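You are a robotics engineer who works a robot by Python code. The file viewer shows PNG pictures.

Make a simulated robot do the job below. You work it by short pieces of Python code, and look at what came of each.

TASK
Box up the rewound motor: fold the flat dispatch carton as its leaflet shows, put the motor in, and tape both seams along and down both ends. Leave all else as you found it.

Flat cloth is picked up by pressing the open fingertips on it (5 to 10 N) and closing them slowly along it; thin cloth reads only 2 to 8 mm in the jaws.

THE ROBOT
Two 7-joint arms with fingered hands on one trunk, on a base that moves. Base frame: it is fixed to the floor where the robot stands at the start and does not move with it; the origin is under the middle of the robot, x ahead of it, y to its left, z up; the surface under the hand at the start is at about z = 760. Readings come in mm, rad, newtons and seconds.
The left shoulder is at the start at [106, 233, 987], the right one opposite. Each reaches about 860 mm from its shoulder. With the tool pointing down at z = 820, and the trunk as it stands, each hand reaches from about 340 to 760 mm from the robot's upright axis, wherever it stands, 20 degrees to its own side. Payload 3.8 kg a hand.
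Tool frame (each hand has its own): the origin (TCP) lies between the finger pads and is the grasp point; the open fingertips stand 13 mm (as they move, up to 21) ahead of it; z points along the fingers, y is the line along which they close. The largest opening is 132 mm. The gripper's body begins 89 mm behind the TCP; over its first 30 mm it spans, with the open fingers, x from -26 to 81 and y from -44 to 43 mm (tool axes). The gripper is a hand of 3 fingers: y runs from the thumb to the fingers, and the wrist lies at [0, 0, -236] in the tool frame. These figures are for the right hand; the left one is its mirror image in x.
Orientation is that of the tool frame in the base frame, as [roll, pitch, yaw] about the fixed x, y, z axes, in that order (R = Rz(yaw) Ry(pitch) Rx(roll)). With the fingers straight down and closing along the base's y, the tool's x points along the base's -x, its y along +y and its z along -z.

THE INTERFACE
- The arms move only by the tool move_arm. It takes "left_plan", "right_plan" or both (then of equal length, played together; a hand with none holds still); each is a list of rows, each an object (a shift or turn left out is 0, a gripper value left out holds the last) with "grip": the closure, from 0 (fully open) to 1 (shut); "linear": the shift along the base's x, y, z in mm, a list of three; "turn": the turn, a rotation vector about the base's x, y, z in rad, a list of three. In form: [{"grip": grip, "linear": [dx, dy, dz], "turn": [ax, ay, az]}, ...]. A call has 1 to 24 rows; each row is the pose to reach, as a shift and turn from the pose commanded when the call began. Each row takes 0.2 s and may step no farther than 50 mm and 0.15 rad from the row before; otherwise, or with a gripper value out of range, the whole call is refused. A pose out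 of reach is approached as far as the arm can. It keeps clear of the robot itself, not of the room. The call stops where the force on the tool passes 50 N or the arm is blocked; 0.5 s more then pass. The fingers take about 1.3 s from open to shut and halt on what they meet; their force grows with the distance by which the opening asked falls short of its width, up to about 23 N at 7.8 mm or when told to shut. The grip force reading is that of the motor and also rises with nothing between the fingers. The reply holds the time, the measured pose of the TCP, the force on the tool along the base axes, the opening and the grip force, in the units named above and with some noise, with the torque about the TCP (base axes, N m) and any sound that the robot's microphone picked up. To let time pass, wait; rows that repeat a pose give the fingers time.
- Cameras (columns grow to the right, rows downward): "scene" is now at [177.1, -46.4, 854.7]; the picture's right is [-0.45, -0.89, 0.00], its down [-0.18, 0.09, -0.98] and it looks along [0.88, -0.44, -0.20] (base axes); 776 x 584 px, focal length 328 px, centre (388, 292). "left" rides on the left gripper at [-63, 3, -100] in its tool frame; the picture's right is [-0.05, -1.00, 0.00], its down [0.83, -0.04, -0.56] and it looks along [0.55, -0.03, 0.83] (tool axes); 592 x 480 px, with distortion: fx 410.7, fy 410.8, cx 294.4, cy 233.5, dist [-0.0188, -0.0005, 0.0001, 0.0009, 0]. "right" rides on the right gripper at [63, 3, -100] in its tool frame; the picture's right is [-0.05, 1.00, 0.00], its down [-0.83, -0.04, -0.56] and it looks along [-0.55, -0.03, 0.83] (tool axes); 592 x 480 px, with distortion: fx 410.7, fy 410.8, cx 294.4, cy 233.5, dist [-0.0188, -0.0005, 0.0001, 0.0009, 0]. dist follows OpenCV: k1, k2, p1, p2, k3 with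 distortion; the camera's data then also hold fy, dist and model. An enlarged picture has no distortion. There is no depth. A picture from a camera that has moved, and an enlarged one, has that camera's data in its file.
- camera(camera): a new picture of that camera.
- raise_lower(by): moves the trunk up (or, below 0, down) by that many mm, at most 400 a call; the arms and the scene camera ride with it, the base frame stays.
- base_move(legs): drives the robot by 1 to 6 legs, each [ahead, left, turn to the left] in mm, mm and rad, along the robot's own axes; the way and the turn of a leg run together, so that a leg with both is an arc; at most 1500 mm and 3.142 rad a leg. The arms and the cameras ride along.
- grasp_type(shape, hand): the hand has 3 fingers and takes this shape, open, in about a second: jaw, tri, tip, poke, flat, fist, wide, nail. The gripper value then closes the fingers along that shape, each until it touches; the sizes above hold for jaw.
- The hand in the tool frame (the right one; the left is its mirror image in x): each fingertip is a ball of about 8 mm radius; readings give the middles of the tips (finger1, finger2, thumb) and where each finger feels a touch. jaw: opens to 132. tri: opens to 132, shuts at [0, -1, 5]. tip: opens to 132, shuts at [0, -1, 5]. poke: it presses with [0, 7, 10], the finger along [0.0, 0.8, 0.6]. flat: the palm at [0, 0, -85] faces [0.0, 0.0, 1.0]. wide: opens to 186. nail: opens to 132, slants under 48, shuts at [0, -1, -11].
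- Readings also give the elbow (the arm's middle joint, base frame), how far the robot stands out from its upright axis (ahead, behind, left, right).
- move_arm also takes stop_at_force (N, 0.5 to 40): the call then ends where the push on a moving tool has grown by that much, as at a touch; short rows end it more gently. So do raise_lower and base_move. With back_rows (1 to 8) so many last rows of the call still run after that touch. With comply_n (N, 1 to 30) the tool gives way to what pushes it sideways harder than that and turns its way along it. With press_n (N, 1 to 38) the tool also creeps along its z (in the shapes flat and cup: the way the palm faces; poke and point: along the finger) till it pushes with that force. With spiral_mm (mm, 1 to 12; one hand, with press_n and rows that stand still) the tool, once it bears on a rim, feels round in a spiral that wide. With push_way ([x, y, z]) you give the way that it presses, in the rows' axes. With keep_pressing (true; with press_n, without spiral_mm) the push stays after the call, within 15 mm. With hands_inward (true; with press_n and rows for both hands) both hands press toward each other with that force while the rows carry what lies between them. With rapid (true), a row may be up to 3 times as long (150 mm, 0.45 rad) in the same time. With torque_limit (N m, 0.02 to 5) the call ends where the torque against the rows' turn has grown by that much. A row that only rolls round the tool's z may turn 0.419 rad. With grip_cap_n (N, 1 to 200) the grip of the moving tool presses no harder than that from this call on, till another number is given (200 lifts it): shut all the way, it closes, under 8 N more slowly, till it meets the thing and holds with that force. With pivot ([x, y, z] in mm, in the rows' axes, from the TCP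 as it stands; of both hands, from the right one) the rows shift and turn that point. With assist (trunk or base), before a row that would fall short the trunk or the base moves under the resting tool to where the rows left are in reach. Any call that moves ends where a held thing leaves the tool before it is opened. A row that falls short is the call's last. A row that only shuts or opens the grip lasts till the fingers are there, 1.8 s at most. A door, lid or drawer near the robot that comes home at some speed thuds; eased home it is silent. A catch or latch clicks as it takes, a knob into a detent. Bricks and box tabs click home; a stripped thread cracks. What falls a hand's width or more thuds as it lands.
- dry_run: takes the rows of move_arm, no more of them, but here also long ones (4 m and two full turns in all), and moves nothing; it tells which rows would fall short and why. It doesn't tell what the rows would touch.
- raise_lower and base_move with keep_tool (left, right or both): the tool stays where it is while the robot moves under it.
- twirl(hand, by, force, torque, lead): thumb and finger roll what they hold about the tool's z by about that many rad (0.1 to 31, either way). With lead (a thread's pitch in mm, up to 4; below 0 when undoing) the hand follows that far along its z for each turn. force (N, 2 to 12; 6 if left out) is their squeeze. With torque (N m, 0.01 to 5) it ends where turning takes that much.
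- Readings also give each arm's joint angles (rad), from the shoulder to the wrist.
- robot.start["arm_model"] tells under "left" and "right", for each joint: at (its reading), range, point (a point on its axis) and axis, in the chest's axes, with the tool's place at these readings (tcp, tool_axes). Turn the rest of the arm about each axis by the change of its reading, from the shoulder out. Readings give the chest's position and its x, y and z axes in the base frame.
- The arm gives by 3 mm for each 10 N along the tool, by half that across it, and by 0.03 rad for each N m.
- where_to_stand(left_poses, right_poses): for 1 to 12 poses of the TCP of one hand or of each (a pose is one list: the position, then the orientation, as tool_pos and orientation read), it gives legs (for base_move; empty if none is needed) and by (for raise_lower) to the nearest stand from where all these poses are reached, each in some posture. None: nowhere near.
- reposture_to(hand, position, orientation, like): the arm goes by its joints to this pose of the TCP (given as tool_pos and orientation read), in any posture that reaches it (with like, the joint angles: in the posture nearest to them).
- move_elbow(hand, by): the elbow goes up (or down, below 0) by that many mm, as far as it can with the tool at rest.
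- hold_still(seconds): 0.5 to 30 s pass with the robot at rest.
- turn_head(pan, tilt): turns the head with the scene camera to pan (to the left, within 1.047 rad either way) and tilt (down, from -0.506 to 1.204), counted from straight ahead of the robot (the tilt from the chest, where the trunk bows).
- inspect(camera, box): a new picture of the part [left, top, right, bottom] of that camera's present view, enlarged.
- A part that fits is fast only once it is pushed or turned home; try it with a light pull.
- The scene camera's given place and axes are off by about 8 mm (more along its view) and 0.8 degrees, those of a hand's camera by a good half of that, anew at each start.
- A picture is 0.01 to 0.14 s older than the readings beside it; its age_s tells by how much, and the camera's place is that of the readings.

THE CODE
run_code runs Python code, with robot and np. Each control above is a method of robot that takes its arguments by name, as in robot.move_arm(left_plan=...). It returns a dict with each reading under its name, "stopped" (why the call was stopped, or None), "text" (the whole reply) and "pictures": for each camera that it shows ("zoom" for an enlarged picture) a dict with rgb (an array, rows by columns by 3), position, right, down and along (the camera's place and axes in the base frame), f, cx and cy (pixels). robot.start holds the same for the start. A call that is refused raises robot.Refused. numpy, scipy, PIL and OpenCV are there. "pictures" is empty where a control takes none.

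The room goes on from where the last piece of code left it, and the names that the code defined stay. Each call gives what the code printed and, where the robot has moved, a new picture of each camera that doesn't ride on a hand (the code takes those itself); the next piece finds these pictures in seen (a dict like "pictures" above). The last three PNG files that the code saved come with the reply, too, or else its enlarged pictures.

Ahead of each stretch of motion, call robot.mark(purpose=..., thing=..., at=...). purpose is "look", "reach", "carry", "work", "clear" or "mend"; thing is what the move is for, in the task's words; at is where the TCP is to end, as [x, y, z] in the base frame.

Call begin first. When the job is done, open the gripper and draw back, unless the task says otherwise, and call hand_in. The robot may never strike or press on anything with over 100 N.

Request:
begin()

```text
The code runs in /workdir/runs/start0.
time_s: 0.0
left_tool_pos: [440.3, -19.6, 940.9]
left_orientation: [3.141, 0.001, -3.138]
left_force: [-0.5, -0.7, 0.1]
left_torque: [-0.03, 0.0, -0.01]
left_gripper_width: 132.0
left_finger_force: 0.0
left_shape: jaw
left_fingertips: [[-11.9, 74.0, 5.4], [12.5, 73.5, 5.4], [-0.2, -74.7, 4.6]]
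left_joint angles: [2.356, 0.689, -1.044, 1.672, -1.272, 1.887, 0.021]
left_elbow: [418.5, 258.8, 1078.6]
right_tool_pos: [294.5, -412.5, 950.5]
right_orientation: [3.141, -0.001, 3.141]
right_force: [-0.8, -0.2, -0.2]
right_torque: [-0.03, 0.01, 0.0]
right_gripper_width: 131.9
right_finger_force: 0.0
right_shape: jaw
right_fingertips: [[11.5, 74.3, 5.2], [-12.9, 74.1, 5.0], [-0.6, -75.2, 4.1]]
right_joint angles: [-0.625, 1.635, 1.85, 2.128, -1.04, 2.011, 2.248]
right_elbow: [75.2, -557.5, 1050.5]
trunk travel left (down, up): [-275.0, 207.0]
robot x, y, heading: [-0.2, 4.6, -0.003]
stands out: [526.0, 294.0, 321.0, 630.0]
chest position: [58.2, 0.3, 978.2]
chest axes: [[0.8296, 0.0, -0.5584], [0.0, 1.0, 0.0], [0.5584, 0.0, 0.8296]]
head pan, tilt: [-0.466, 0.204]
at 0 s; pictures: scene
```

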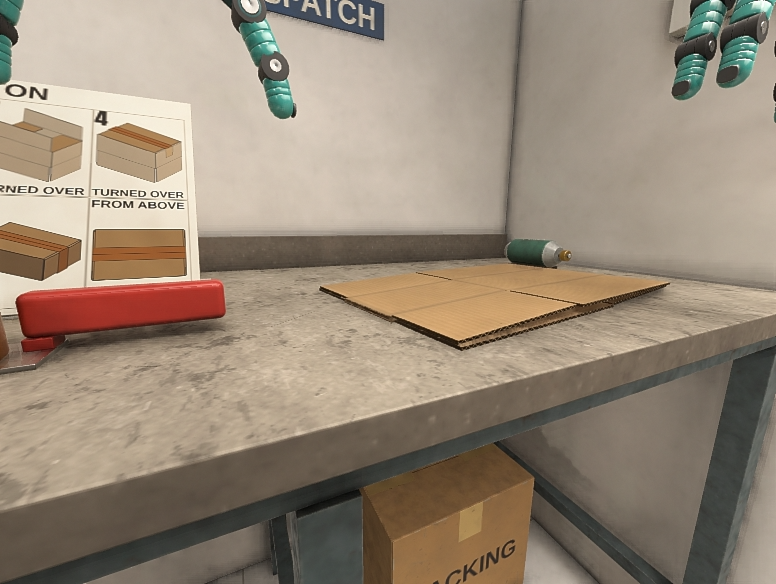

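```python
from PIL import Image
import json
def save(p,name):
    Image.fromarray(np.asarray(p['rgb']).astype(np.uint8)).save(name)
print(robot.start.keys())
for k,v in robot.start.items():
    if k not in ('pictures','text'): print(k, v)
L=robot.camera(camera='left'); R=robot.camera(camera='right'); S=robot.camera(camera='scene')
save(L['pictures']['left'],'l.png'); save(R['pictures']['right'],'r.png')
print({k:v for k,v in S['pictures']['scene'].items() if k!='rgb'})
print({k:v for k,v in L['pictures']['left'].items() if k!='rgb'})
```

```text
dict_keys(['stopped', 'text', 'time_s', 'left_tool_pos', 'left_orientation', 'left_force', 'left_torque', 'left_gripper_width', 'left_finger_force', 'left_shape', 'left_fingertips', 'left_joint angles', 'left_elbow', 'right_tool_pos', 'right_orientation', 'right_force', 'right_torque', 'right_gripper_width', 'right_finger_force', 'right_shape', 'right_fingertips', 'right_joint angles', 'right_elbow', 'trunk travel left (down, up)', 'robot x, y, heading', 'stands out', 'chest position', 'chest axes', 'head pan, tilt', 'pictures', 'arm_model'])
stopped None
time_s 0.0
left_tool_pos [440.3, -19.6, 940.9]
left_orientation [3.141, 0.001, -3.138]
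left_force [-0.5, -0.7, 0.1]
left_torque [-0.03, 0.0, -0.01]
left_gripper_width 132.0
left_finger_force 0.0
left_shape jaw
left_fingertips [[-11.9, 74.0, 5.4], [12.5, 73.5, 5.4], [-0.2, -74.7, 4.6]]
left_joint angles [2.356, 0.689, -1.044, 1.672, -1.272, 1.887, 0.021]
left_elbow [418.5, 258.8, 1078.6]
right_tool_pos [294.5, -412.5, 950.5]
right_orientation [3.141, -0.001, 3.141]
right_force [-0.8, -0.2, -0.2]
right_torque [-0.03, 0.01, 0.0]
right_gripper_width 131.9
right_finger_force 0.0
right_shape jaw
right_fingertips [[11.5, 74.3, 5.2], [-12.9, 74.1, 5.0], [-0.6, -75.2, 4.1]]
right_joint angles [-0.625, 1.635, 1.85, 2.128, -1.04, 2.011, 2.248]
right_elbow [75.2, -557.5, 1050.5]
trunk travel left (down, up) [-275.0, 207.0]
robot x, y, heading [-0.2, 4.6, -0.003]
stands out [526.0, 294.0, 321.0, 630.0]
chest position [58.2, 0.3, 978.2]
chest axes [[0.8296, 0.0, -0.5584], [0.0, 1.0, 0.0], [0.5584, 0.0, 0.8296]]
head pan, tilt [-0.466, 0.204]
arm_model {'left': {'at': [2.35672, 0.68906, -1.04441, 1.6722, -1.272, 1.8874, 0.02059], 'range': [[-1.15192, 2.96706], [-0.40143, 2.56563], [-2.56563, 2.56563], [0.03491, 2.51327], [-2.86234, 2.86234], [-2.00713, 2.00713], [-3.00197, 3.00197]], 'point': [[20.0, 173.9, 0.0], [34.4, 232.6, 33.3], [97.7, 249.0, 104.6], [241.6, 259.4, 280.6], [242.4, 171.0, 327.0], [204.1, -21.2, 377.2], [234.8, -21.2, 331.5]], 'axis': [[0.0, -0.9553, -0.2955], [-0.7075, -0.2088, 0.6751], [-0.6538, -0.169, -0.7375], [0.7465, -0.3034, -0.5923], [0.1893, 0.9501, -0.2481], [0.8294, -0.0194, 0.5583], [-0.5584, 0.0003, 0.8296]], 'slides': [False, False, False, False, False, False, False], 'tcp': [336.1, -21.3, 181.1], 'tool_axes': [[-0.8296, -0.0012, -0.5584], [-0.0009, 1.0, -0.0009], [0.5584, -0.0003, -0.8296]]}, 'right': {'at': [-0.62553, 1.6345, 1.84987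, 2.12668, -1.04091, 2.00992, 2.24816], 'range': [[-1.15192, 2.96706], [-0.40143, 2.56563], [-2.56563, 2.56563], [0.03491, 2.51327], [-2.86234, 2.86234], [-2.00713, 2.00713], [-3.00197, 3.00197]], 'point': [[20.0, -173.9, 0.0], [8.1, -241.8, 3.7], [-5.2, -337.0, 13.9], [-26.5, -557.6, 65.8], [8.2, -527.4, 154.3], [78.5, -412.5, 305.3], [109.2, -412.5, 259.7]], 'axis': [[0.0, -0.9553, 0.2955], [-0.8107, 0.173, 0.5594], [-0.137, -0.9849, 0.106], [-0.9361, 0.1638, 0.3112], [0.3474, 0.5678, 0.7462], [-0.5202, 0.7788, -0.3504], [0.5585, -0.0002, -0.8295]], 'slides': [False, False, False, False, False, False, False], 'tcp': [210.4, -412.5, 109.2], 'tool_axes': [[-0.8295, -0.0007, -0.5585], [-0.0004, 1.0, -0.0005], [0.5585, -0.0002, -0.8295]]}}
{'position': array([177.1, -46.4, 854.7]), 'right': array([-0.4488, -0.8936,  0.    ]), 'down': array([-0.1814,  0.0911, -0.9792]), 'along': array([ 0.875 , -0.4394, -0.203 ]), 'f': 328.5, 'cx': 388.0, 'cy': 292.0, 'age_s': 0.037}
{'position': array([ 501.5,  -18.8, 1040.9]), 'right': array([ 0.052 , -0.9987,  0.0012]), 'down': array([-0.831 , -0.0426,  0.5546]), 'along': array([-0.5538, -0.0298, -0.8321]), 'f': 410.7, 'cx': 294.4, 'cy': 233.5, 'fy': 410.8, 'dist': array([-0.0188, -0.0005,  0.0001,  0.0009,  0.    ]), 'model': 'radial', 'age_s': 0.015}
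at 0 s; pictures: l.png, r.png
```

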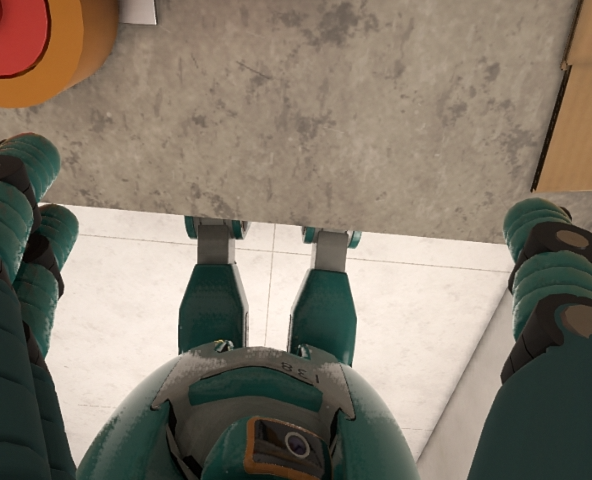

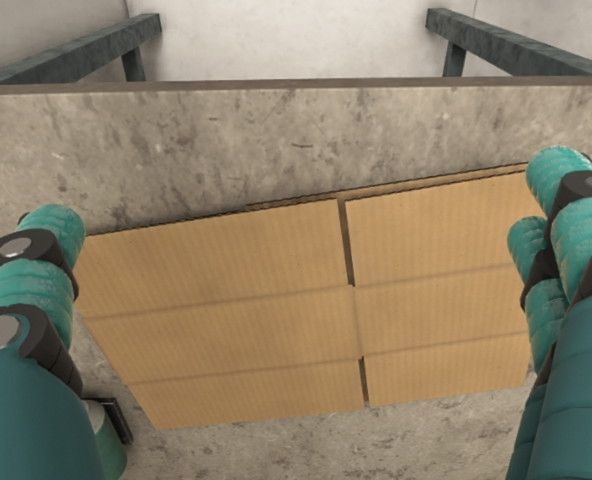

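```python
S0=S['pictures']['scene']; R0=R['pictures']['right']; L0=L['pictures']['left']
z=robot.inspect(camera='scene',box=[300,200,700,400]); save(z['pictures']['zoom'],'z0.png'); Z0=z['pictures']['zoom']
robot.mark(purpose='look',thing='leaflet',at=[440,-20,941])
r=robot.turn_head(pan=0.25,tilt=0.1)
print(r['text'])
```

```text
time_s: 1.5
left_tool_pos: [440.3, -19.6, 940.9]
left_orientation: [3.141, 0.001, -3.138]
left_force: [1.1, -0.2, -0.2]
left_torque: [-0.02, 0.01, 0.0]
left_gripper_width: 132.0
left_finger_force: 0.2
left_shape: jaw
left_fingertips: [[-11.9, 74.0, 5.4], [12.5, 73.5, 5.4], [-0.2, -74.7, 4.6]]
left_joint angles: [2.356, 0.689, -1.044, 1.672, -1.272, 1.887, 0.021]
left_elbow: [418.5, 258.8, 1078.6]
right_tool_pos: [294.5, -412.5, 950.5]
right_orientation: [3.141, -0.001, 3.141]
right_force: [0.3, 0.3, 0.9]
right_torque: [-0.04, 0.01, -0.01]
right_gripper_width: 131.9
right_finger_force: 0.1
right_shape: jaw
right_fingertips: [[11.5, 74.3, 5.2], [-12.9, 74.1, 5.0], [-0.6, -75.2, 4.1]]
right_joint angles: [-0.625, 1.635, 1.85, 2.128, -1.04, 2.011, 2.248]
right_elbow: [75.2, -557.5, 1050.5]
trunk travel left (down, up): [-275.0, 207.0]
robot x, y, heading: [-0.2, 4.6, -0.003]
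stands out: [526.0, 294.0, 321.0, 630.0]
chest position: [58.2, 0.3, 978.2]
chest axes: [[0.8296, 0.0, -0.5584], [0.0, 1.0, 0.0], [0.5584, 0.0, 0.8296]]
head pan, tilt: [0.251, 0.099]
at 1 s; pictures: scene, z0.png
```

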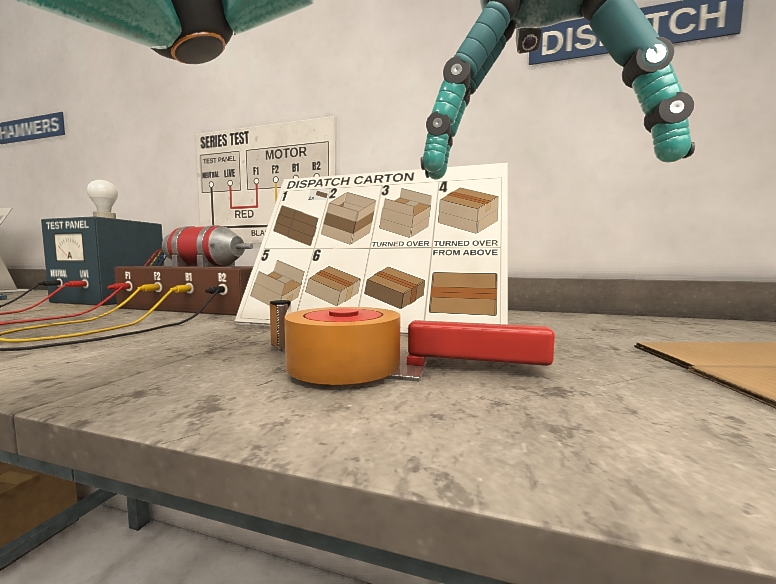

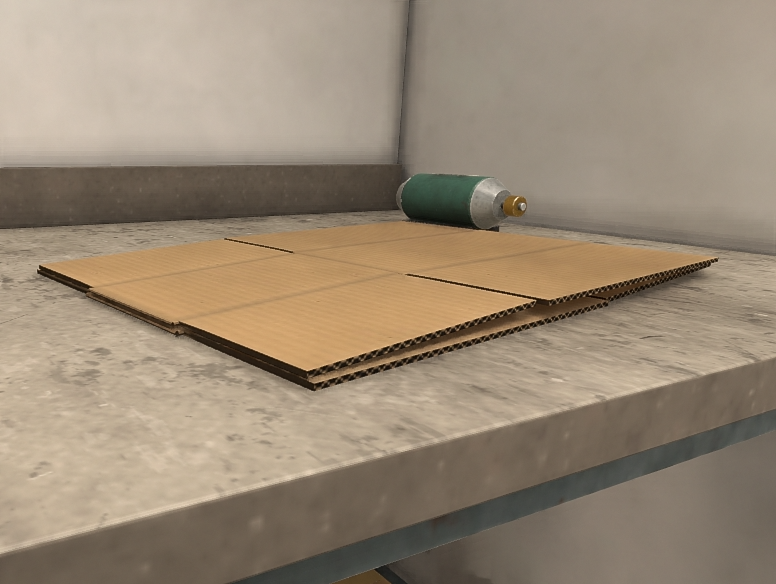

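```python
S1=seen['scene']
z=robot.inspect(camera='scene',box=[230,150,520,340]); save(z['pictures']['zoom'],'z1.png')
z=robot.inspect(camera='scene',box=[270,165,400,262]); save(z['pictures']['zoom'],'z2.png')
z=robot.inspect(camera='scene',box=[375,165,510,262]); save(z['pictures']['zoom'],'z3.png')
```

```text
at 1 s; pictures: z1.png, z2.png, z3.png
```

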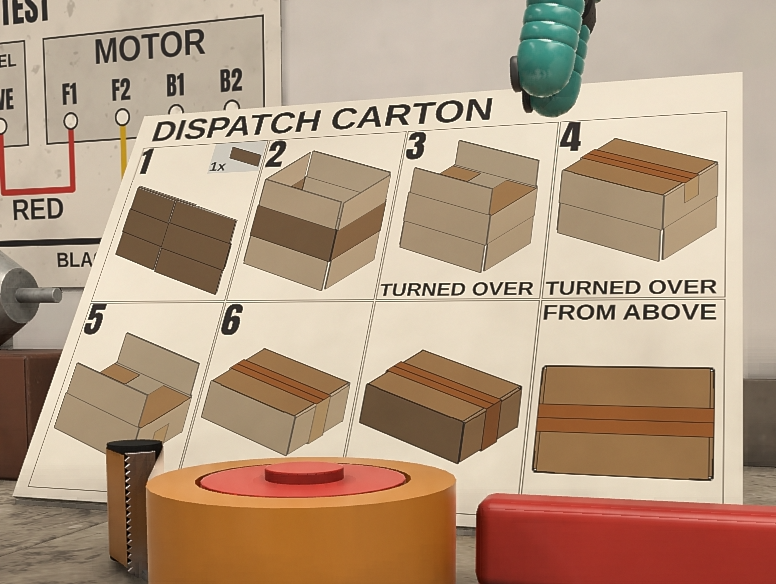

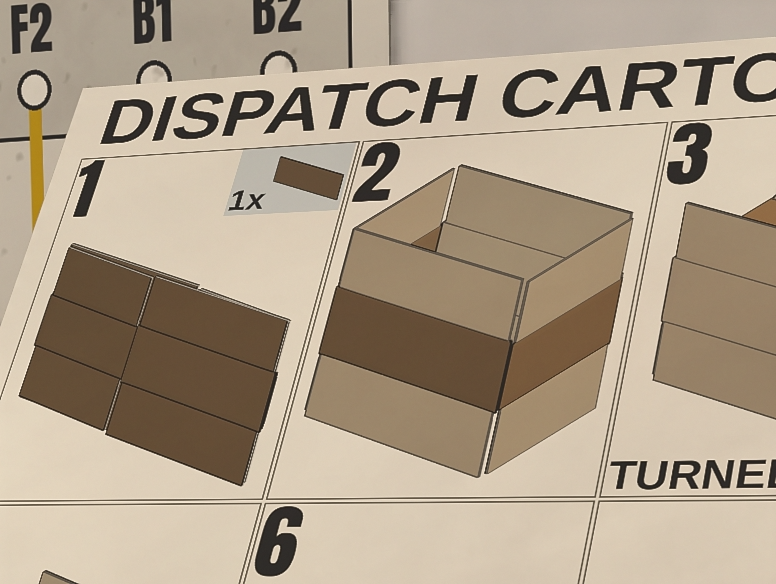

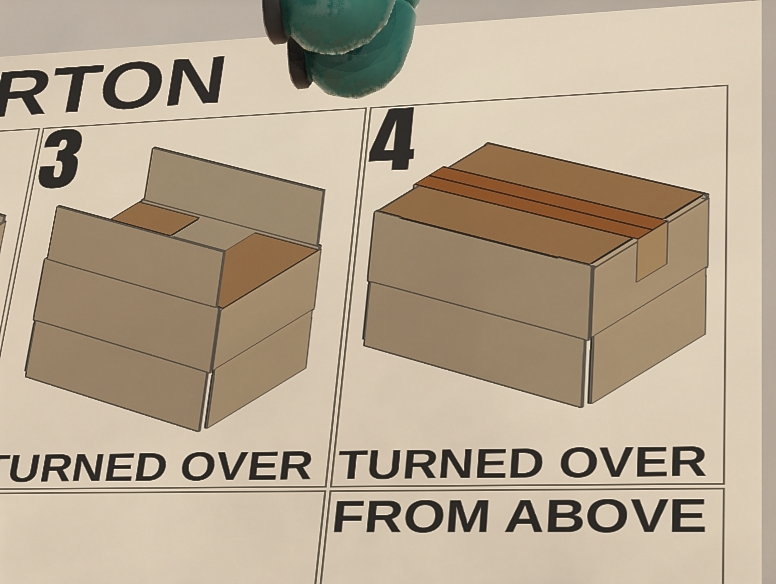

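```python
z=robot.inspect(camera='scene',box=[240,235,380,340]); save(z['pictures']['zoom'],'z1.png')
z=robot.inspect(camera='scene',box=[360,230,510,340]); save(z['pictures']['zoom'],'z2.png')
z=robot.inspect(camera='scene',box=[255,240,575,430]); save(z['pictures']['zoom'],'z3.png'); ZG=z['pictures']['zoom']
```

```text
at 1 s; pictures: z1.png, z2.png, z3.png
```

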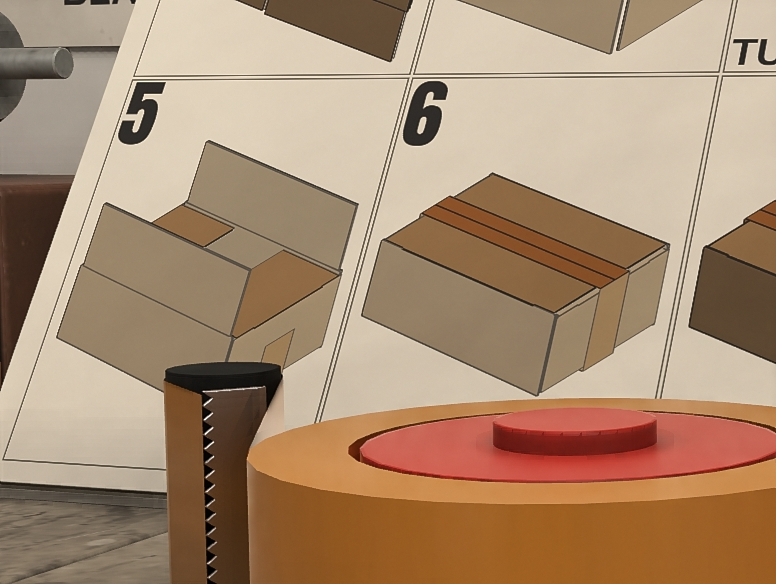

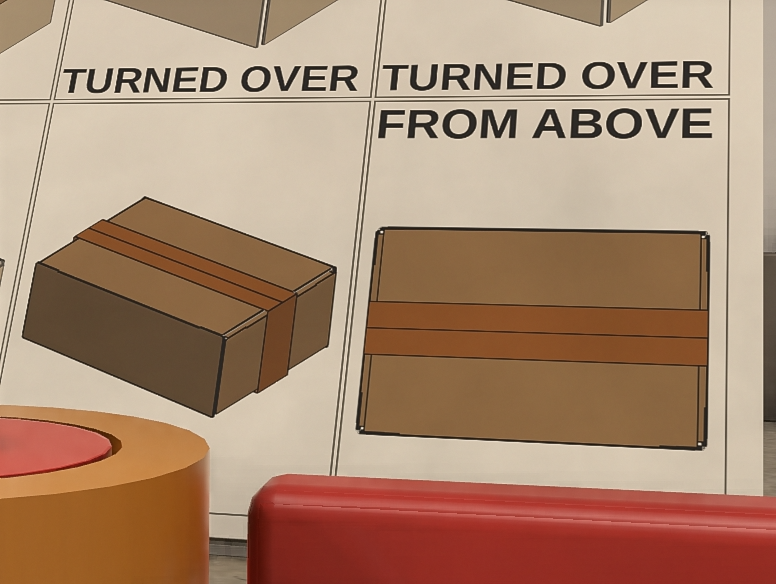

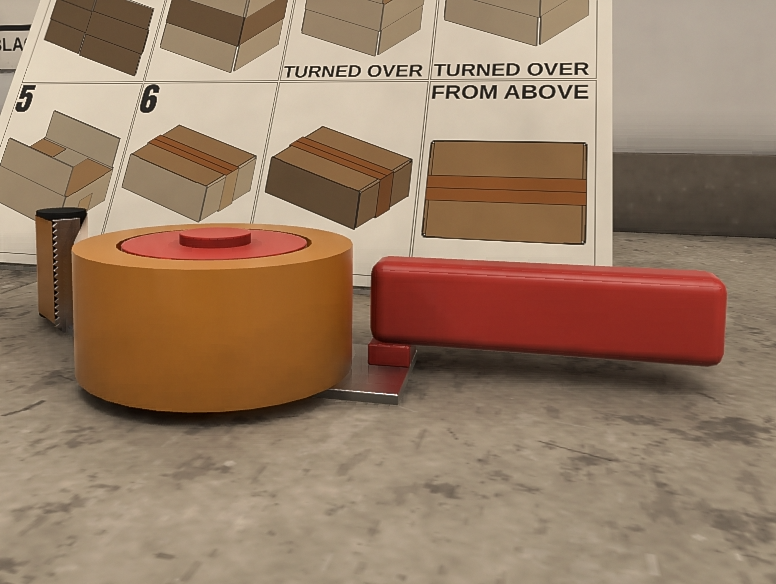

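```python
import cv2
from scipy.spatial.transform import Rotation as Rot
np.set_printoptions(precision=1,suppress=True,linewidth=150)
def ray(p,u,v):
    f=p['f']; fy=p.get('fy',f)
    if p.get('dist') is not None:
        K=np.array([[f,0,p['cx']],[0,fy,p['cy']],[0,0,1]])
        x,y=cv2.undistortPoints(np.array([[[u,v]]],float),K,np.array(p['dist'],float))[0,0]
    else: x=(u-p['cx'])/f; y=(v-p['cy'])/fy
    d=np.array(p['along'])+x*np.array(p['right'])+y*np.array(p['down'])
    return np.array(p['position'],float),d/np.linalg.norm(d)
def onz(p,u,v,z):
    o,d=ray(p,u,v); return o+d*(z-o[2])/d[2]
def onplane(p,u,v,pt,n):
    o,d=ray(p,u,v); n=np.array(n,float); return o+d*((np.array(pt)-o)@n)/(d@n)
def proj(p,X):
    X=np.atleast_2d(np.array(X,float))-np.array(p['position'])
    zc=X@np.array(p['along']); x=X@np.array(p['right'])/zc; y=X@np.array(p['down'])/zc
    if p.get('dist') is not None:
        k1,k2,p1,p2,k3=p['dist']; r2=x*x+y*y; s=1+k1*r2+k2*r2*r2
        x,y=x*s+2*p1*x*y+p2*(r2+2*x*x), y*s+p1*(r2+2*y*y)+2*p2*x*y
    return np.c_[p['f']*x+p['cx'],p.get('fy',p['f'])*y+p['cy']]
def tri(*obs):
    A=np.zeros((3,3));b=np.zeros(3);rs=[]
    for p,u,v in obs:
        o,d=ray(p,u,v); M=np.eye(3)-np.outer(d,d); A+=M; b+=M@o; rs.append((o,M))
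    X=np.linalg.solve(A,b); return X,[round(float(np.linalg.norm(M@(X-o))),1) for o,M in rs]
for n,(u,v) in dict(nearR=(85,236),slotN=(341,199),slotN2=(351,285),slotF2=(362,357),slotF=(367,407),farR=(158,430),crN=(84,318),crF=(126,385),nearL=(527,170),farL=(524,386)).items():
    print(n,onz(R0,u,v,768))
print('table edge',onz(R0,10,95,760),onz(R0,580,85,760), onz(L0,60,203,760),onz(L0,500,243,760))
print('L carton',onz(L0,535,190,768),onz(L0,566,66,768))
for n,(u,v) in dict(nearL=(310,372),farL=(38,267),nearR=(717,259),slotN=(545,299),slotN2=(408,274),slotF2=(293,252),slotF=(225,238)).items():
    print(n,onz(Z0,u,v,768))
print(tri((R0,341,199),(Z0,545,299)),tri((R0,351,285),(Z0,408,274)),tri((R0,362,357),(Z0,293,252)),tri((R0,367,407),(Z0,225,238)))
print(tri((L0,537,190),(Z0,310,372)))
z=robot.inspect(camera='right',box=[0,300,240,480]); save(z['pictures']['zoom'],'z1.png')
z=robot.inspect(camera='right',box=[200,140,540,300]); save(z['pictures']['zoom'],'z2.png')
z=robot.inspect(camera='left',box=[400,0,592,220]); save(z['pictures']['zoom'],'z3.png')
```

```text
nearR [ 415.6 -595.3  768. ]
slotN [ 391.3 -381.   768. ]
slotN2 [ 480.8 -370.8  768. ]
slotF2 [ 580.2 -356.8  768. ]
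slotF [ 668.7 -347.3  768. ]
farR [ 704.4 -602.3  768. ]
crN [ 510.1 -628.6  768. ]
crF [ 614.7 -616.8  768. ]
nearL [ 373.2 -240.3  768. ]
farL [ 639.6 -173.6  768. ]
table edge [ 299.8 -614.3  760. ] [ 313.5 -215.1  760. ] [333.9 157.3 760. ] [ 313.8 -201.5  760. ]
L carton [ 368.3 -206.8  768. ] [ 456.  -193.7  768. ]
nearL [ 363.  -200.4  768. ]
farL [ 624.  -163.6  768. ]
nearR [ 420.9 -641.1  768. ]
slotN [ 397.9 -397.1  768. ]
slotN2 [ 485.6 -382.7  768. ]
slotF2 [ 594.4 -368.5  768. ]
slotF [ 688.  -360.4  768. ]
(array([ 388.6, -381.6,  772. ]), [0.4, 0.4]) (array([ 476.7, -371.8,  771.3]), [1.0, 1.0]) (array([ 578.1, -356.7,  770.7]), [0.9, 0.9]) (array([ 665.5, -347.3,  771. ]), [0.9, 0.9])
(array([ 368.8, -207.1,  766.3]), [2.0, 2.0])
at 1 s; pictures: z1.png, z2.png, z3.png
```

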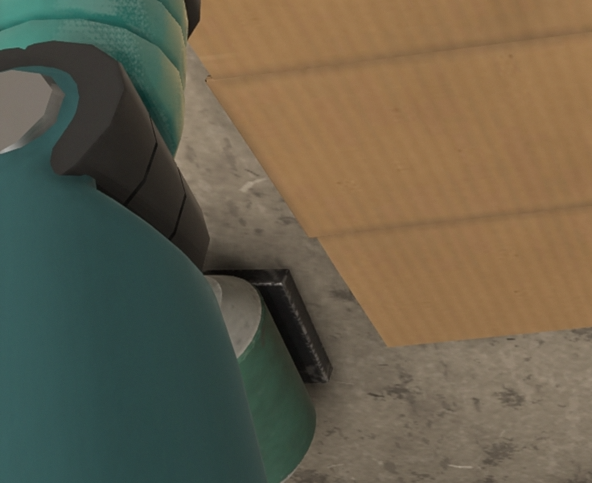

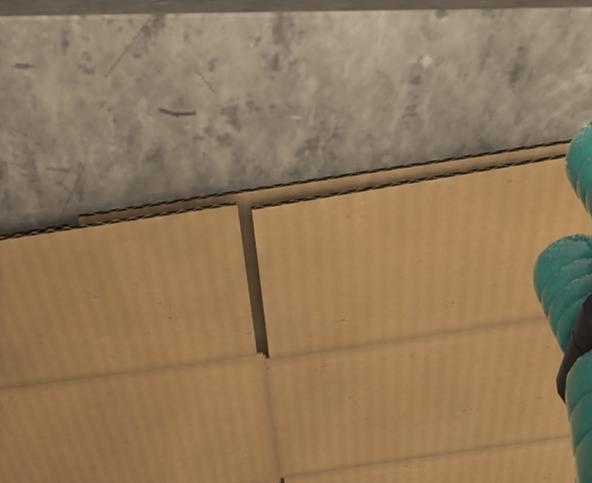

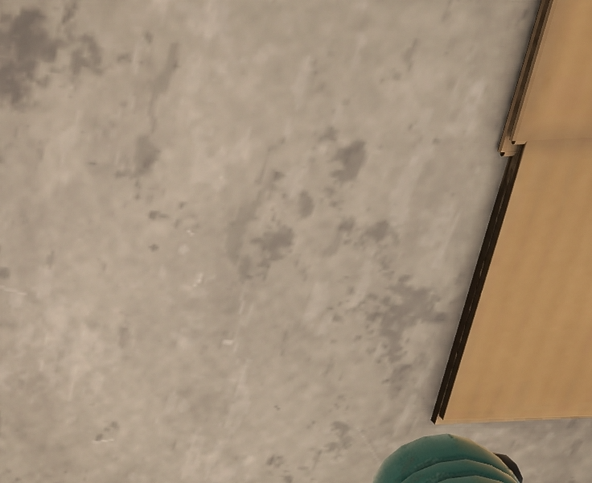

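```python
robot.mark(purpose='look',thing='bench, carton and tape gun',at=[440,-20,1140])
r=robot.raise_lower(by=200)
print(r['text'])
r=robot.turn_head(pan=0.0,tilt=0.65)
print(r['head pan, tilt'])
L=robot.camera(camera='left'); R=robot.camera(camera='right')
L1=L['pictures']['left']; R1=R['pictures']['right']
save(L1,'l.png'); save(R1,'r.png')
```

```text
time_s: 4.5
left_tool_pos: [440.6, -21.4, 1139.6]
left_orientation: [-3.14, -0.004, 3.142]
left_force: [0.7, -0.4, 0.4]
left_torque: [0.0, 0.01, -0.01]
left_gripper_width: 132.0
left_finger_force: 0.1
left_shape: jaw
left_fingertips: [[-11.9, 74.0, 5.4], [12.5, 73.5, 5.4], [-0.2, -74.7, 4.6]]
left_joint angles: [1.946, 0.548, -1.093, 1.389, -1.335, 1.841, -0.25]
left_elbow: [340.9, 246.7, 1290.0]
right_tool_pos: [295.5, -412.7, 1150.4]
right_orientation: [3.14, -0.005, 3.14]
right_force: [0.0, 0.5, -0.8]
right_torque: [-0.02, 0.01, 0.0]
right_gripper_width: 131.9
right_finger_force: 0.1
right_shape: jaw
right_fingertips: [[11.5, 74.3, 5.2], [-12.9, 74.1, 5.0], [-0.6, -75.2, 4.1]]
right_joint angles: [-0.424, 1.888, 1.054, 1.943, -1.093, 1.862, 2.147]
right_elbow: [46.5, -543.6, 1286.3]
trunk travel left (down, up): [-475.0, 7.0]
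robot x, y, heading: [-0.1, 4.6, -0.003]
stands out: [528.0, 280.0, 318.0, 618.0]
chest position: [-10.3, -0.1, 1177.8]
chest axes: [[0.9874, 0.0001, -0.1584], [-0.0001, 1.0, 0.0002], [0.1584, -0.0002, 0.9874]]
head pan, tilt: [0.251, 0.099]
[0.0, 0.649]
at 6 s; pictures: scene, l.png, r.png
```

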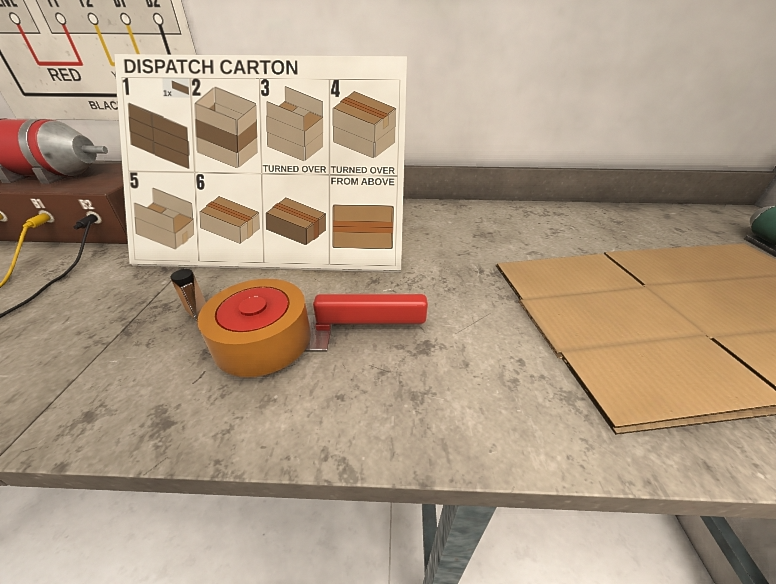

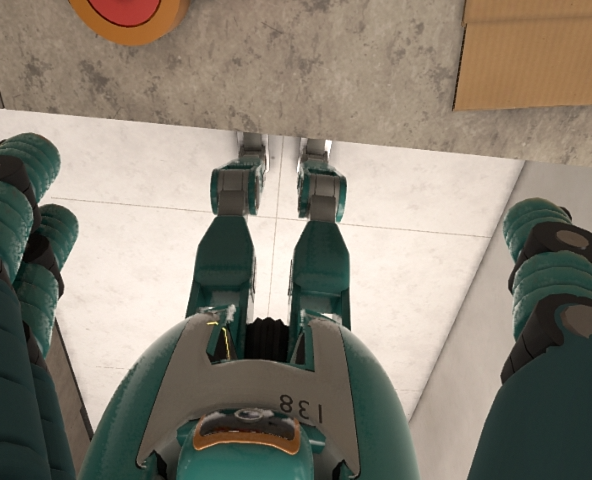

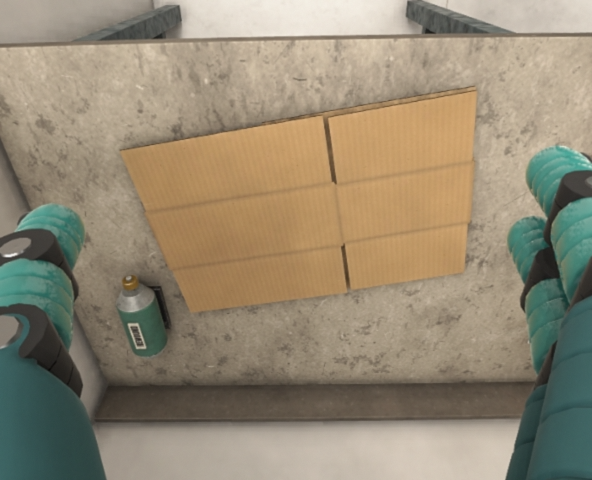

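```python
S2=seen['scene']; print({k:v for k,v in S2.items() if k!='rgb'})
z=robot.inspect(camera='scene',box=[150,220,450,410]); ZG2=z['pictures']['zoom']; save(ZG2,'z1.png')
z=robot.inspect(camera='scene',box=[150,255,270,345]); ZG3=z['pictures']['zoom']; save(ZG3,'z2.png')
z=robot.inspect(camera='right',box=[85,265,205,365]); ZM=z['pictures']['zoom']; save(ZM,'z3.png')
```

```text
{'position': array([ 203.3,    0. , 1040.9]), 'right': array([ 0., -1.,  0.]), 'down': array([-0.6, -0. , -0.8]), 'along': array([ 0.8,  0. , -0.6]), 'f': 328.5, 'cx': 388.0, 'cy': 292.0, 'age_s': 0.04}
at 6 s; pictures: z1.png, z2.png, z3.png
```

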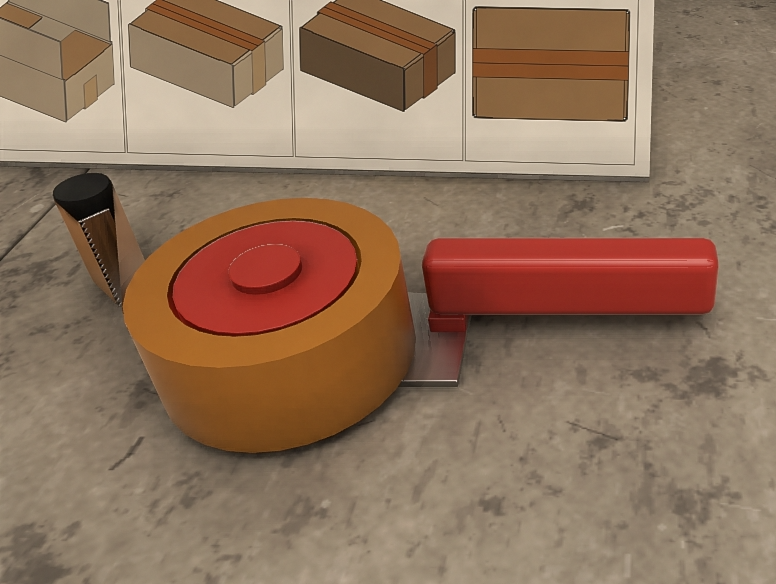

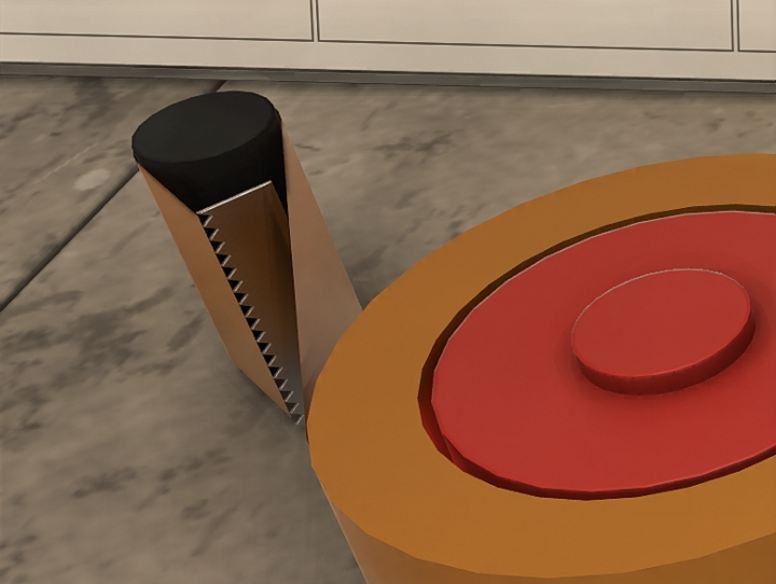

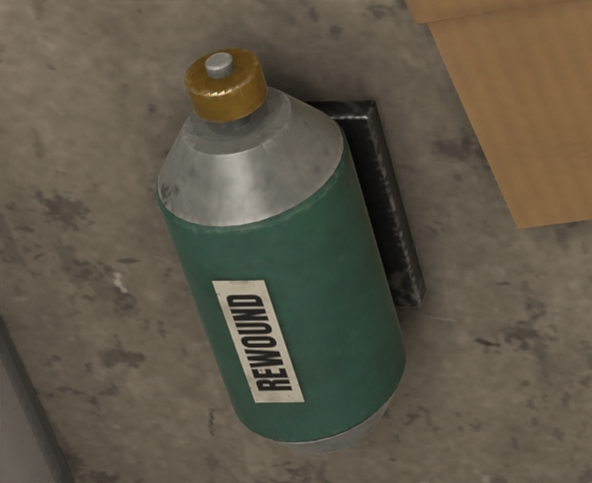

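```python
np.set_printoptions(precision=1,suppress=True,linewidth=150)
print('hub top',tri((ZG,215,234),(ZG2,265,264)))
print('roller top',tri((ZG,61,212),(ZG3,206,127)))
print('blade tip top',tri((ZG,55,221),(ZG3,198,213)))
print('blade root top',tri((ZG,80,219),(ZG3,271,182)))
print('plate corner',tri((ZG,398,397),(ZG2,457,380)))
print('handle end',tri((ZG,722,280),(ZG2,714,262)))
for zz in (808,812,816):
  print(zz)
  for n,(u,v) in dict(rollerC=(206,127),rollerL=(133,145),rollerR=(280,113),bladeTip=(198,213),bladeRoot=(271,182),hub=(661,322)).items(): print('  ',n,onz(ZG3,u,v,zz))
  for n,(u,v) in dict(rollL=(124,310),rollR=(402,255),rollF=(300,198),rollN=(220,366)).items(): print('  ',n,onz(ZG2,u,v,zz))
for n,(u,v) in dict(hFL=(430,239),hFR=(710,239),hNL=(428,264),hNR=(713,264)).items(): print('  ',n,onz(ZG2,u,v,800))
print(onz(ZG2,432,314,775),onz(ZG2,710,314,775))
print(onz(ZG2,457,380,763),onz(ZG2,468,316,763),onz(ZG2,412,292,763))
for n,(u,v) in dict(nearR=(121,150),slotN=(325,117),nearL=(477,91),farL=(464,273),slotF=(348,289),farR=(191,312),c1=(146,211),c2=(174,269),c3=(473,160),c4=(471,222),m1=(335,183),m2=(342,246)).items(): print(n,onz(R1,u,v,768))
print('table',onz(R1,105,385,760),onz(R1,520,381,760),onz(R1,10,47,760),onz(R1,580,39,760),onz(R1,0,140,760))
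print('leaflet',onz(S2,129,266,760),onz(S2,401,270,760),onz(S2,420,198,760),onz(S2,10,475,760),onz(S2,770,500,760))
print('motor',tri((ZM,219,64),(Z0,523,206)))
```

```text
hub top (array([478.2, 145.9, 815.6]), [0.7, 0.7])
roller top (array([538.7, 253.6, 813.2]), [0.6, 0.6])
blade tip top (array([511.8, 240.7, 812.9]), [1.4, 1.4])
blade root top (array([521.5, 232.8, 812.8]), [0.9, 0.9])
plate corner (array([464. ,  69.5, 760.6]), [0.9, 0.9])
handle end (array([493.7, -43.7, 803.8]), [0.4, 0.4])
808
   rollerC [546.3 260.  808. ]
   rollerL [540.1 271.  808. ]
   rollerR [551.2 247.9 808. ]
   bladeTip [518.1 247.4 808. ]
   bladeRoot [527.9 238.6 808. ]
   hub [486.5 151.6 808. ]
   rollL [458. 199. 808.]
   rollR [493.6  93.6 808. ]
   rollF [537.1 151.2 808. ]
   rollN [427.  148.6 808. ]
812
   rollerC [540.4 255.5 812. ]
   rollerL [534.3 266.3 812. ]
   rollerR [545.2 243.6 812. ]
   bladeTip [512.7 243.1 812. ]
   bladeRoot [522.3 234.5 812. ]
   hub [481.7 149.  812. ]
   rollL [453.6 195.5 812. ]
   rollR [488.6  92.  812. ]
   rollF [531.4 148.6 812. ]
   rollN [423.1 146.  812. ]
816
   rollerC [534.5 251.1 816. ]
   rollerL [528.6 261.7 816. ]
   rollerR [539.3 239.4 816. ]
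   bladeTip [507.3 238.9 816. ]
   bladeRoot [516.8 230.4 816. ]
   hub [476.8 146.4 816. ]
   rollL [449.2 192.1 816. ]
   rollR [483.6  90.4 816. ]
   rollF [525.7 146.  816. ]
   rollN [419.3 143.5 816. ]
   hFL [515.4  86.2 800. ]
   hFR [515.5 -43.7 800. ]
   hNL [497.1  83.9 800. ]
   hNR [497.2 -43.4 800. ]
[491.4  84.4 775. ] [491.5 -43.3 775. ]
[461.8  69.9 763. ] [503.   70.8 763. ] [520.4 100.9 763. ]
nearR [ 417.5 -637.1  768. ]
slotN [ 389.9 -381.4  768. ]
nearL [ 368.4 -205.7  768. ]
farL [ 640.1 -173.9  768. ]
slotF [ 662.5 -349.   768. ]
farR [ 698.7 -603.   768. ]
c1 [ 506.7 -628.   768. ]
c2 [ 609.  -611.4  768. ]
c3 [ 454.8 -194.5  768. ]
c4 [ 548.4 -180.1  768. ]
m1 [ 478.1 -369.4  768. ]
m2 [ 579.9 -359.2  768. ]
table [ 890.4 -810.6  760. ] [920.3 -15.6 760. ] [ 292.7 -731.5  760. ] [319.  -98.4 760. ] [ 398.2 -791.3  760. ]
leaflet [640.7 408.9 760. ] [629.5 -20.  760. ] [925.5 -72.3 760. ] [326.2 308.3 760. ] [ 308.1 -294.5  760. ]
motor (array([ 604.8, -671.4,  791.8]), [0.7, 0.7])
at 6 s; pictures: none, as the robot has not moved
```

```python
import time
np.set_printoptions(precision=2,suppress=True,linewidth=160)
AM=robot.start['arm_model']
def rv(v): return Rot.from_rotvec(v).as_matrix()
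def fk(side,q,chest=None):
    m=AM[side]; Rm=np.eye(3); t=np.zeros(3); pts=[]; axs=[]
    for i in range(7):
        p=Rm@np.array(m['point'][i])+t; a=Rm@np.array(m['axis'][i]); a/=np.linalg.norm(a)
        pts.append(p); axs.append(a)
        Ri=rv(a*(q[i]-m['at'][i])); Rm=Ri@Rm; t=Ri@(t-p)+p
    P=Rm@np.array(m['tcp'])+t; T=Rm@np.array(m['tool_axes']).T
    pts=np.array(pts); axs=np.array(axs)
    if chest is not None:
        c,A=chest; P=A@P+c; T=A@T; pts=pts@A.T+c; axs=axs@A.T
    return P,T,pts,axs
def chest_of(r): return np.array(r['chest position']),np.array(r['chest axes']).T
st=r
for s in ('left','right'):
    P,T,pts,ax=fk(s,r[s+'_joint angles'],chest_of(r)); print(s,P,r[s+'_tool_pos'],'\n',T,'\n',pts,r[s+'_elbow'])
d=robot.dry_run(right_plan=[{'linear':[200,-100,-200]}])
print(d.keys()); print(d['text'])
print(robot.where_to_stand(left_poses=[[505,-175,775,3.1416,0,1.69]],right_poses=[[558,-635,775,3.1416,0,-1.45],[540,-450,940,3.1416,0,-1.45]]))
```

```text
left [ 438.66  -22.12 1140.26] [438.3, -22.0, 1140.6] 
 [[-1.  0. -0.]
 [ 0.  1.  0.]
 [ 0.  0. -1.]] 
 [[   8.25  173.5  1174.76]
 [  31.18  234.24 1198.14]
 [ 123.58  246.78 1223.9 ]
 [ 341.15  247.15 1290.69]
 [ 391.2   166.93 1322.76]
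 [ 439.12  -22.09 1376.65]
 [ 438.96  -22.09 1321.6 ]] [343.0, 247.5, 1290.1]
right [ 294.49 -412.96 1151.76] [295.1, -413.6, 1151.5] 
 [[-1.  0.  0.]
 [ 0.  1.  0.]
 [-0.  0. -1.]] 
 [[   8.25 -174.3  1174.76]
 [   0.31 -242.81 1177.77]
 [   5.6  -334.74 1207.18]
 [  44.26 -543.73 1288.66]
 [ 131.73 -518.39 1329.34]
 [ 294.24 -413.1  1388.1 ]
 [ 294.32 -413.07 1333.13]] [46.5, -543.6, 1286.3]
dict_keys(['stopped', 'text', 'every row is in reach', 'right fingertips at the last pose, as now bent (base frame)', 'pictures'])
every row is in reach
right fingertips at the last pose, as now bent (base frame): [[483.0, -439.0, 947.0], [507.0, -439.0, 947.0], [495.0, -588.0, 948.0]]
{'stopped': None, 'text': 'legs: [[75.0, -300.0, 0.0]]\nby: -100.0', 'legs': [[75.0, -300.0, 0.0]], 'by': -100.0, 'pictures': {}}
at 6 s; pictures: scene
```

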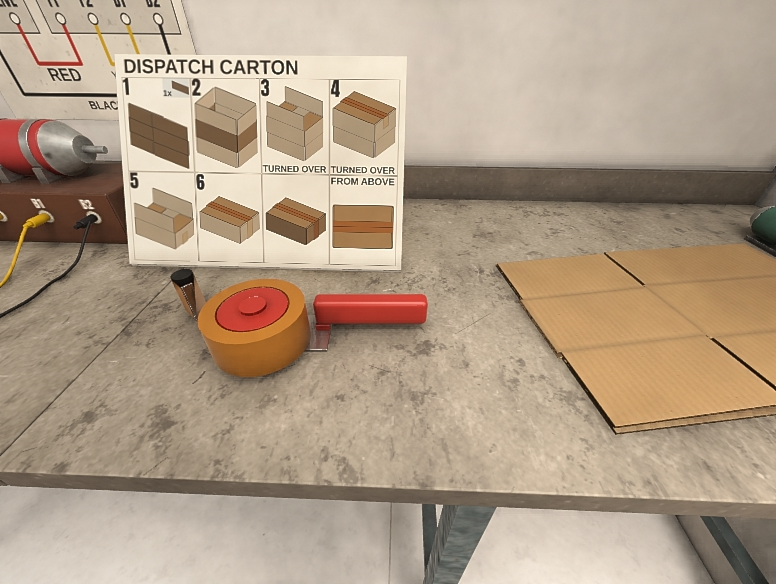

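```python
print('wall floor',onz(L1,524,162,0),onz(L1,412,418,0))
print('left thing',onz(L1,55,322,0),onz(L1,92,432,0))
from scipy.optimize import least_squares
def chest_at(bx,by,hd,up):
    # up: trunk offset from the start
    f=up/200; x=58.2+(-10.3-58.2)*f; z=978.2+199.6*f; p=np.radians(33.95+(9.11-33.95)*f)
    Rz=rv([0,0,hd]); return Rz@np.array([x,0,z])+np.array([bx,by,0]), Rz@rv([0,p,0])
def ik_all(side,P,T,chest,n=24,seed=0,margin=0.03):
    rg=np.array(AM[side]['range']); lo,hi=rg[:,0]+margin,rg[:,1]-margin
    rs=np.random.RandomState(seed); out=[]
    def res(q):
        p,t,_,_=fk(side,q,chest); return np.r_[(p-P)/100,Rot.from_matrix(t@T.T).as_rotvec()]
    for k in range(n):
        q0=lo+(hi-lo)*rs.uniform(0.05,0.95,7)
        s=least_squares(res,q0,bounds=(lo,hi),max_nfev=40)
        if np.abs(s.fun).max()<0.01:
            out.append((s.x,fk(side,s.x,chest)[2][3]))
    return out
def frame(z,y):
    z=np.array(z,float);z/=np.linalg.norm(z); y=np.array(y,float); y=y-z*(y@z); y/=np.linalg.norm(y)
    return np.c_[np.cross(y,z),y,z]
e1=np.array([0.9925,0.1222,0]); e2=np.array([-0.1222,0.9925,0]); ez=np.array([0,0,1.])
t0=time.time()
for by,up,bx in ((-250,100,40),(-250,200,60)):
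  ch=chest_at(bx,by,0,up)
  for nm,side,P,T in (('R y=-e1','right',[560,-640,774],frame(-ez,-e1)),('R y=+e1','right',[560,-640,774],frame(-ez,e1)),('L y=-e1','left',[503,-168,774],frame(-ez,-e1)),('L y=+e1','left',[503,-168,774],frame(-ez,e1))):
    o=ik_all(side,np.array(P),T,ch,n=10)
    print(by,up,nm,'toolx',T[:,0])
    for q,e in sorted(o,key=lambda a:a[1][2]): print('    ',q,e.round())
print(time.time()-t0)
```

```text
wall floor [  -7.12 -795.28    0.  ] [-1456.65  -736.2      0.  ]
left thing [-840.64  943.23    0.  ] [-1692.32   976.67     0.  ]
-250 100 R y=-e1 toolx [ 0.12 -0.99  0.  ]
     [ 1.48 -0.04  1.28  1.56 -0.99 -1.92  2.03] [ 382. -416.  924.]
     [ 1.57 -0.06  1.41  1.56 -1.09 -1.84  1.98] [ 390. -402.  946.]
     [ 1.08  1.24 -0.64  1.55  1.35 -1.61 -2.79] [ 282. -751. 1006.]
     [ 1.32  1.37 -1.04  1.56 -1.61  1.41  0.38] [ 289. -755. 1060.]
     [ 1.59  1.42 -1.45  1.56  1.67 -1.24 -2.77] [ 297. -749. 1103.]
     [-1.12  2.5   1.04  1.36  2.02 -1.03 -2.92] [ 305. -702. 1153.]
-250 100 R y=+e1 toolx [-0.12  0.99  0.  ]
     [ 1.42 -0.02  1.2   1.56 -0.92 -1.97 -1.07] [ 377. -425.  911.]
     [ 1.45 -0.04  1.24  1.56  2.19  1.94  2.05] [ 380. -420.  918.]
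     [ 1.28  1.36 -0.99  1.56 -1.63  1.43 -2.76] [ 287. -756. 1054.]
     [ 1.31  1.36 -1.02  1.56 -1.61  1.41 -2.76] [ 288. -755. 1058.]
     [ 1.7   1.42 -1.61  1.56 -1.42  1.19 -2.77] [ 301. -745. 1118.]
     [ 1.82  1.41 -1.77  1.56  1.78 -1.13  0.35] [ 306. -739. 1133.]
-250 100 L y=-e1 toolx [ 0.12 -0.99  0.  ]
     [ 1.26  0.6  -0.73  1.8  -2.07  1.94  1.3 ] [371.  84. 917.]
     [ 1.28  0.62 -0.77  1.8   1.11 -1.9  -1.82] [374.  89. 926.]
     [ 1.47  0.77 -1.05  1.81  1.3  -1.66 -1.73] [394. 110. 990.]
     [ 1.6   0.83 -1.23  1.81  1.4  -1.53 -1.69] [ 402.  113. 1029.]
     [ 1.69  0.85 -1.36  1.81  1.46 -1.43 -1.68] [ 406.  112. 1055.]
     [ 1.7   0.85 -1.37  1.81 -1.68  1.42  1.46] [ 407.  111. 1057.]
     [ 1.74  0.86 -1.42  1.81 -1.65  1.38  1.47] [ 408.  110. 1068.]
-250 100 L y=+e1 toolx [-0.12  0.99  0.  ]
     [ 1.24  0.58 -0.7   1.8   1.05 -1.96  1.29] [368.  80. 910.]
     [ 1.37  0.71 -0.91  1.8  -1.93  1.78 -1.77] [385. 102. 958.]
     [ 1.59  0.82 -1.21  1.81 -1.75  1.54 -1.7 ] [ 402.  113. 1025.]
     [ 1.7   0.85 -1.36  1.81 -1.68  1.43 -1.68] [ 407.  111. 1056.]
     [ 1.9   0.87 -1.63  1.82  1.59 -1.23  1.47] [ 412.   99. 1110.]
-250 200 R y=-e1 toolx [ 0.12 -0.99  0.  ]
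     [ 1.5  -0.08  1.92  1.34 -1.28 -1.36  1.99] [ 387. -407. 1082.]
     [ 1.08  1.13 -1.2   1.34 -1.68  1.22  0.31] [ 295. -730. 1116.]
     [ 1.27  1.16 -1.52  1.34  1.63 -1.07 -2.83] [ 310. -724. 1152.]
     [ 1.28  1.16 -1.54  1.34  1.64 -1.06 -2.83] [ 311. -724. 1153.]
     [ 1.37  1.16 -1.7   1.34 -1.42  0.99  0.31] [ 319. -718. 1169.]
-250 200 R y=+e1 toolx [-0.12  0.99  0.  ]
     [0.91 0.02 0.88 1.33 2.66 1.86 2.4 ] [ 314. -480.  950.]
     [ 0.97 -0.02  1.    1.33 -0.59 -1.82 -0.82] [ 324. -464.  961.]
     [ 0.92  1.06 -0.89  1.33 -1.84  1.37 -2.86] [ 282. -728. 1078.]
-250 200 L y=-e1 toolx [ 0.12 -0.99  0.  ]
     [ 0.64 -0.37  0.14  1.58 -0.4  -1.98 -2.97] [ 219. -142.  915.]
     [ 0.81  0.32 -0.61  1.59 -2.48  1.88  0.99] [301.  42. 942.]
     [ 1.25  0.65 -1.31  1.6  -1.91  1.39  1.34] [ 376.   95. 1075.]
     [ 1.26  0.65 -1.33  1.6   1.24 -1.37 -1.8 ] [ 378.   95. 1079.]
     [ 1.49  0.67 -1.64  1.6  -1.71  1.14  1.4 ] [ 398.   81. 1139.]
     [ 1.5   0.67 -1.66  1.6   1.44 -1.12 -1.73] [ 399.   79. 1143.]
-250 200 L y=+e1 toolx [-0.12  0.99  0.  ]
     [ 0.64 -0.37  0.14  1.58 -0.4  -1.98  0.17] [ 219. -142.  915.]
     [ 0.81  0.31 -0.6   1.59  0.65 -1.88  0.98] [300.  40. 941.]
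     [ 0.89  0.42 -0.75  1.59 -2.34  1.79 -2.05] [319.  63. 966.]
     [ 1.32  0.66 -1.4   1.6   1.29 -1.32  1.36] [ 383.   93. 1093.]
     [ 1.36  0.67 -1.47  1.6  -1.82  1.27 -1.77] [ 388.   91. 1106.]
     [ 1.78  0.58 -2.07  1.6  -1.43  0.8  -1.74] [ 413.   32. 1214.]
     [ 1.92  0.48 -2.29  1.59 -1.2   0.62 -1.81] [ 412.   -8. 1246.]
5.543435573577881
at 6 s; pictures: none, as the robot has not moved
```

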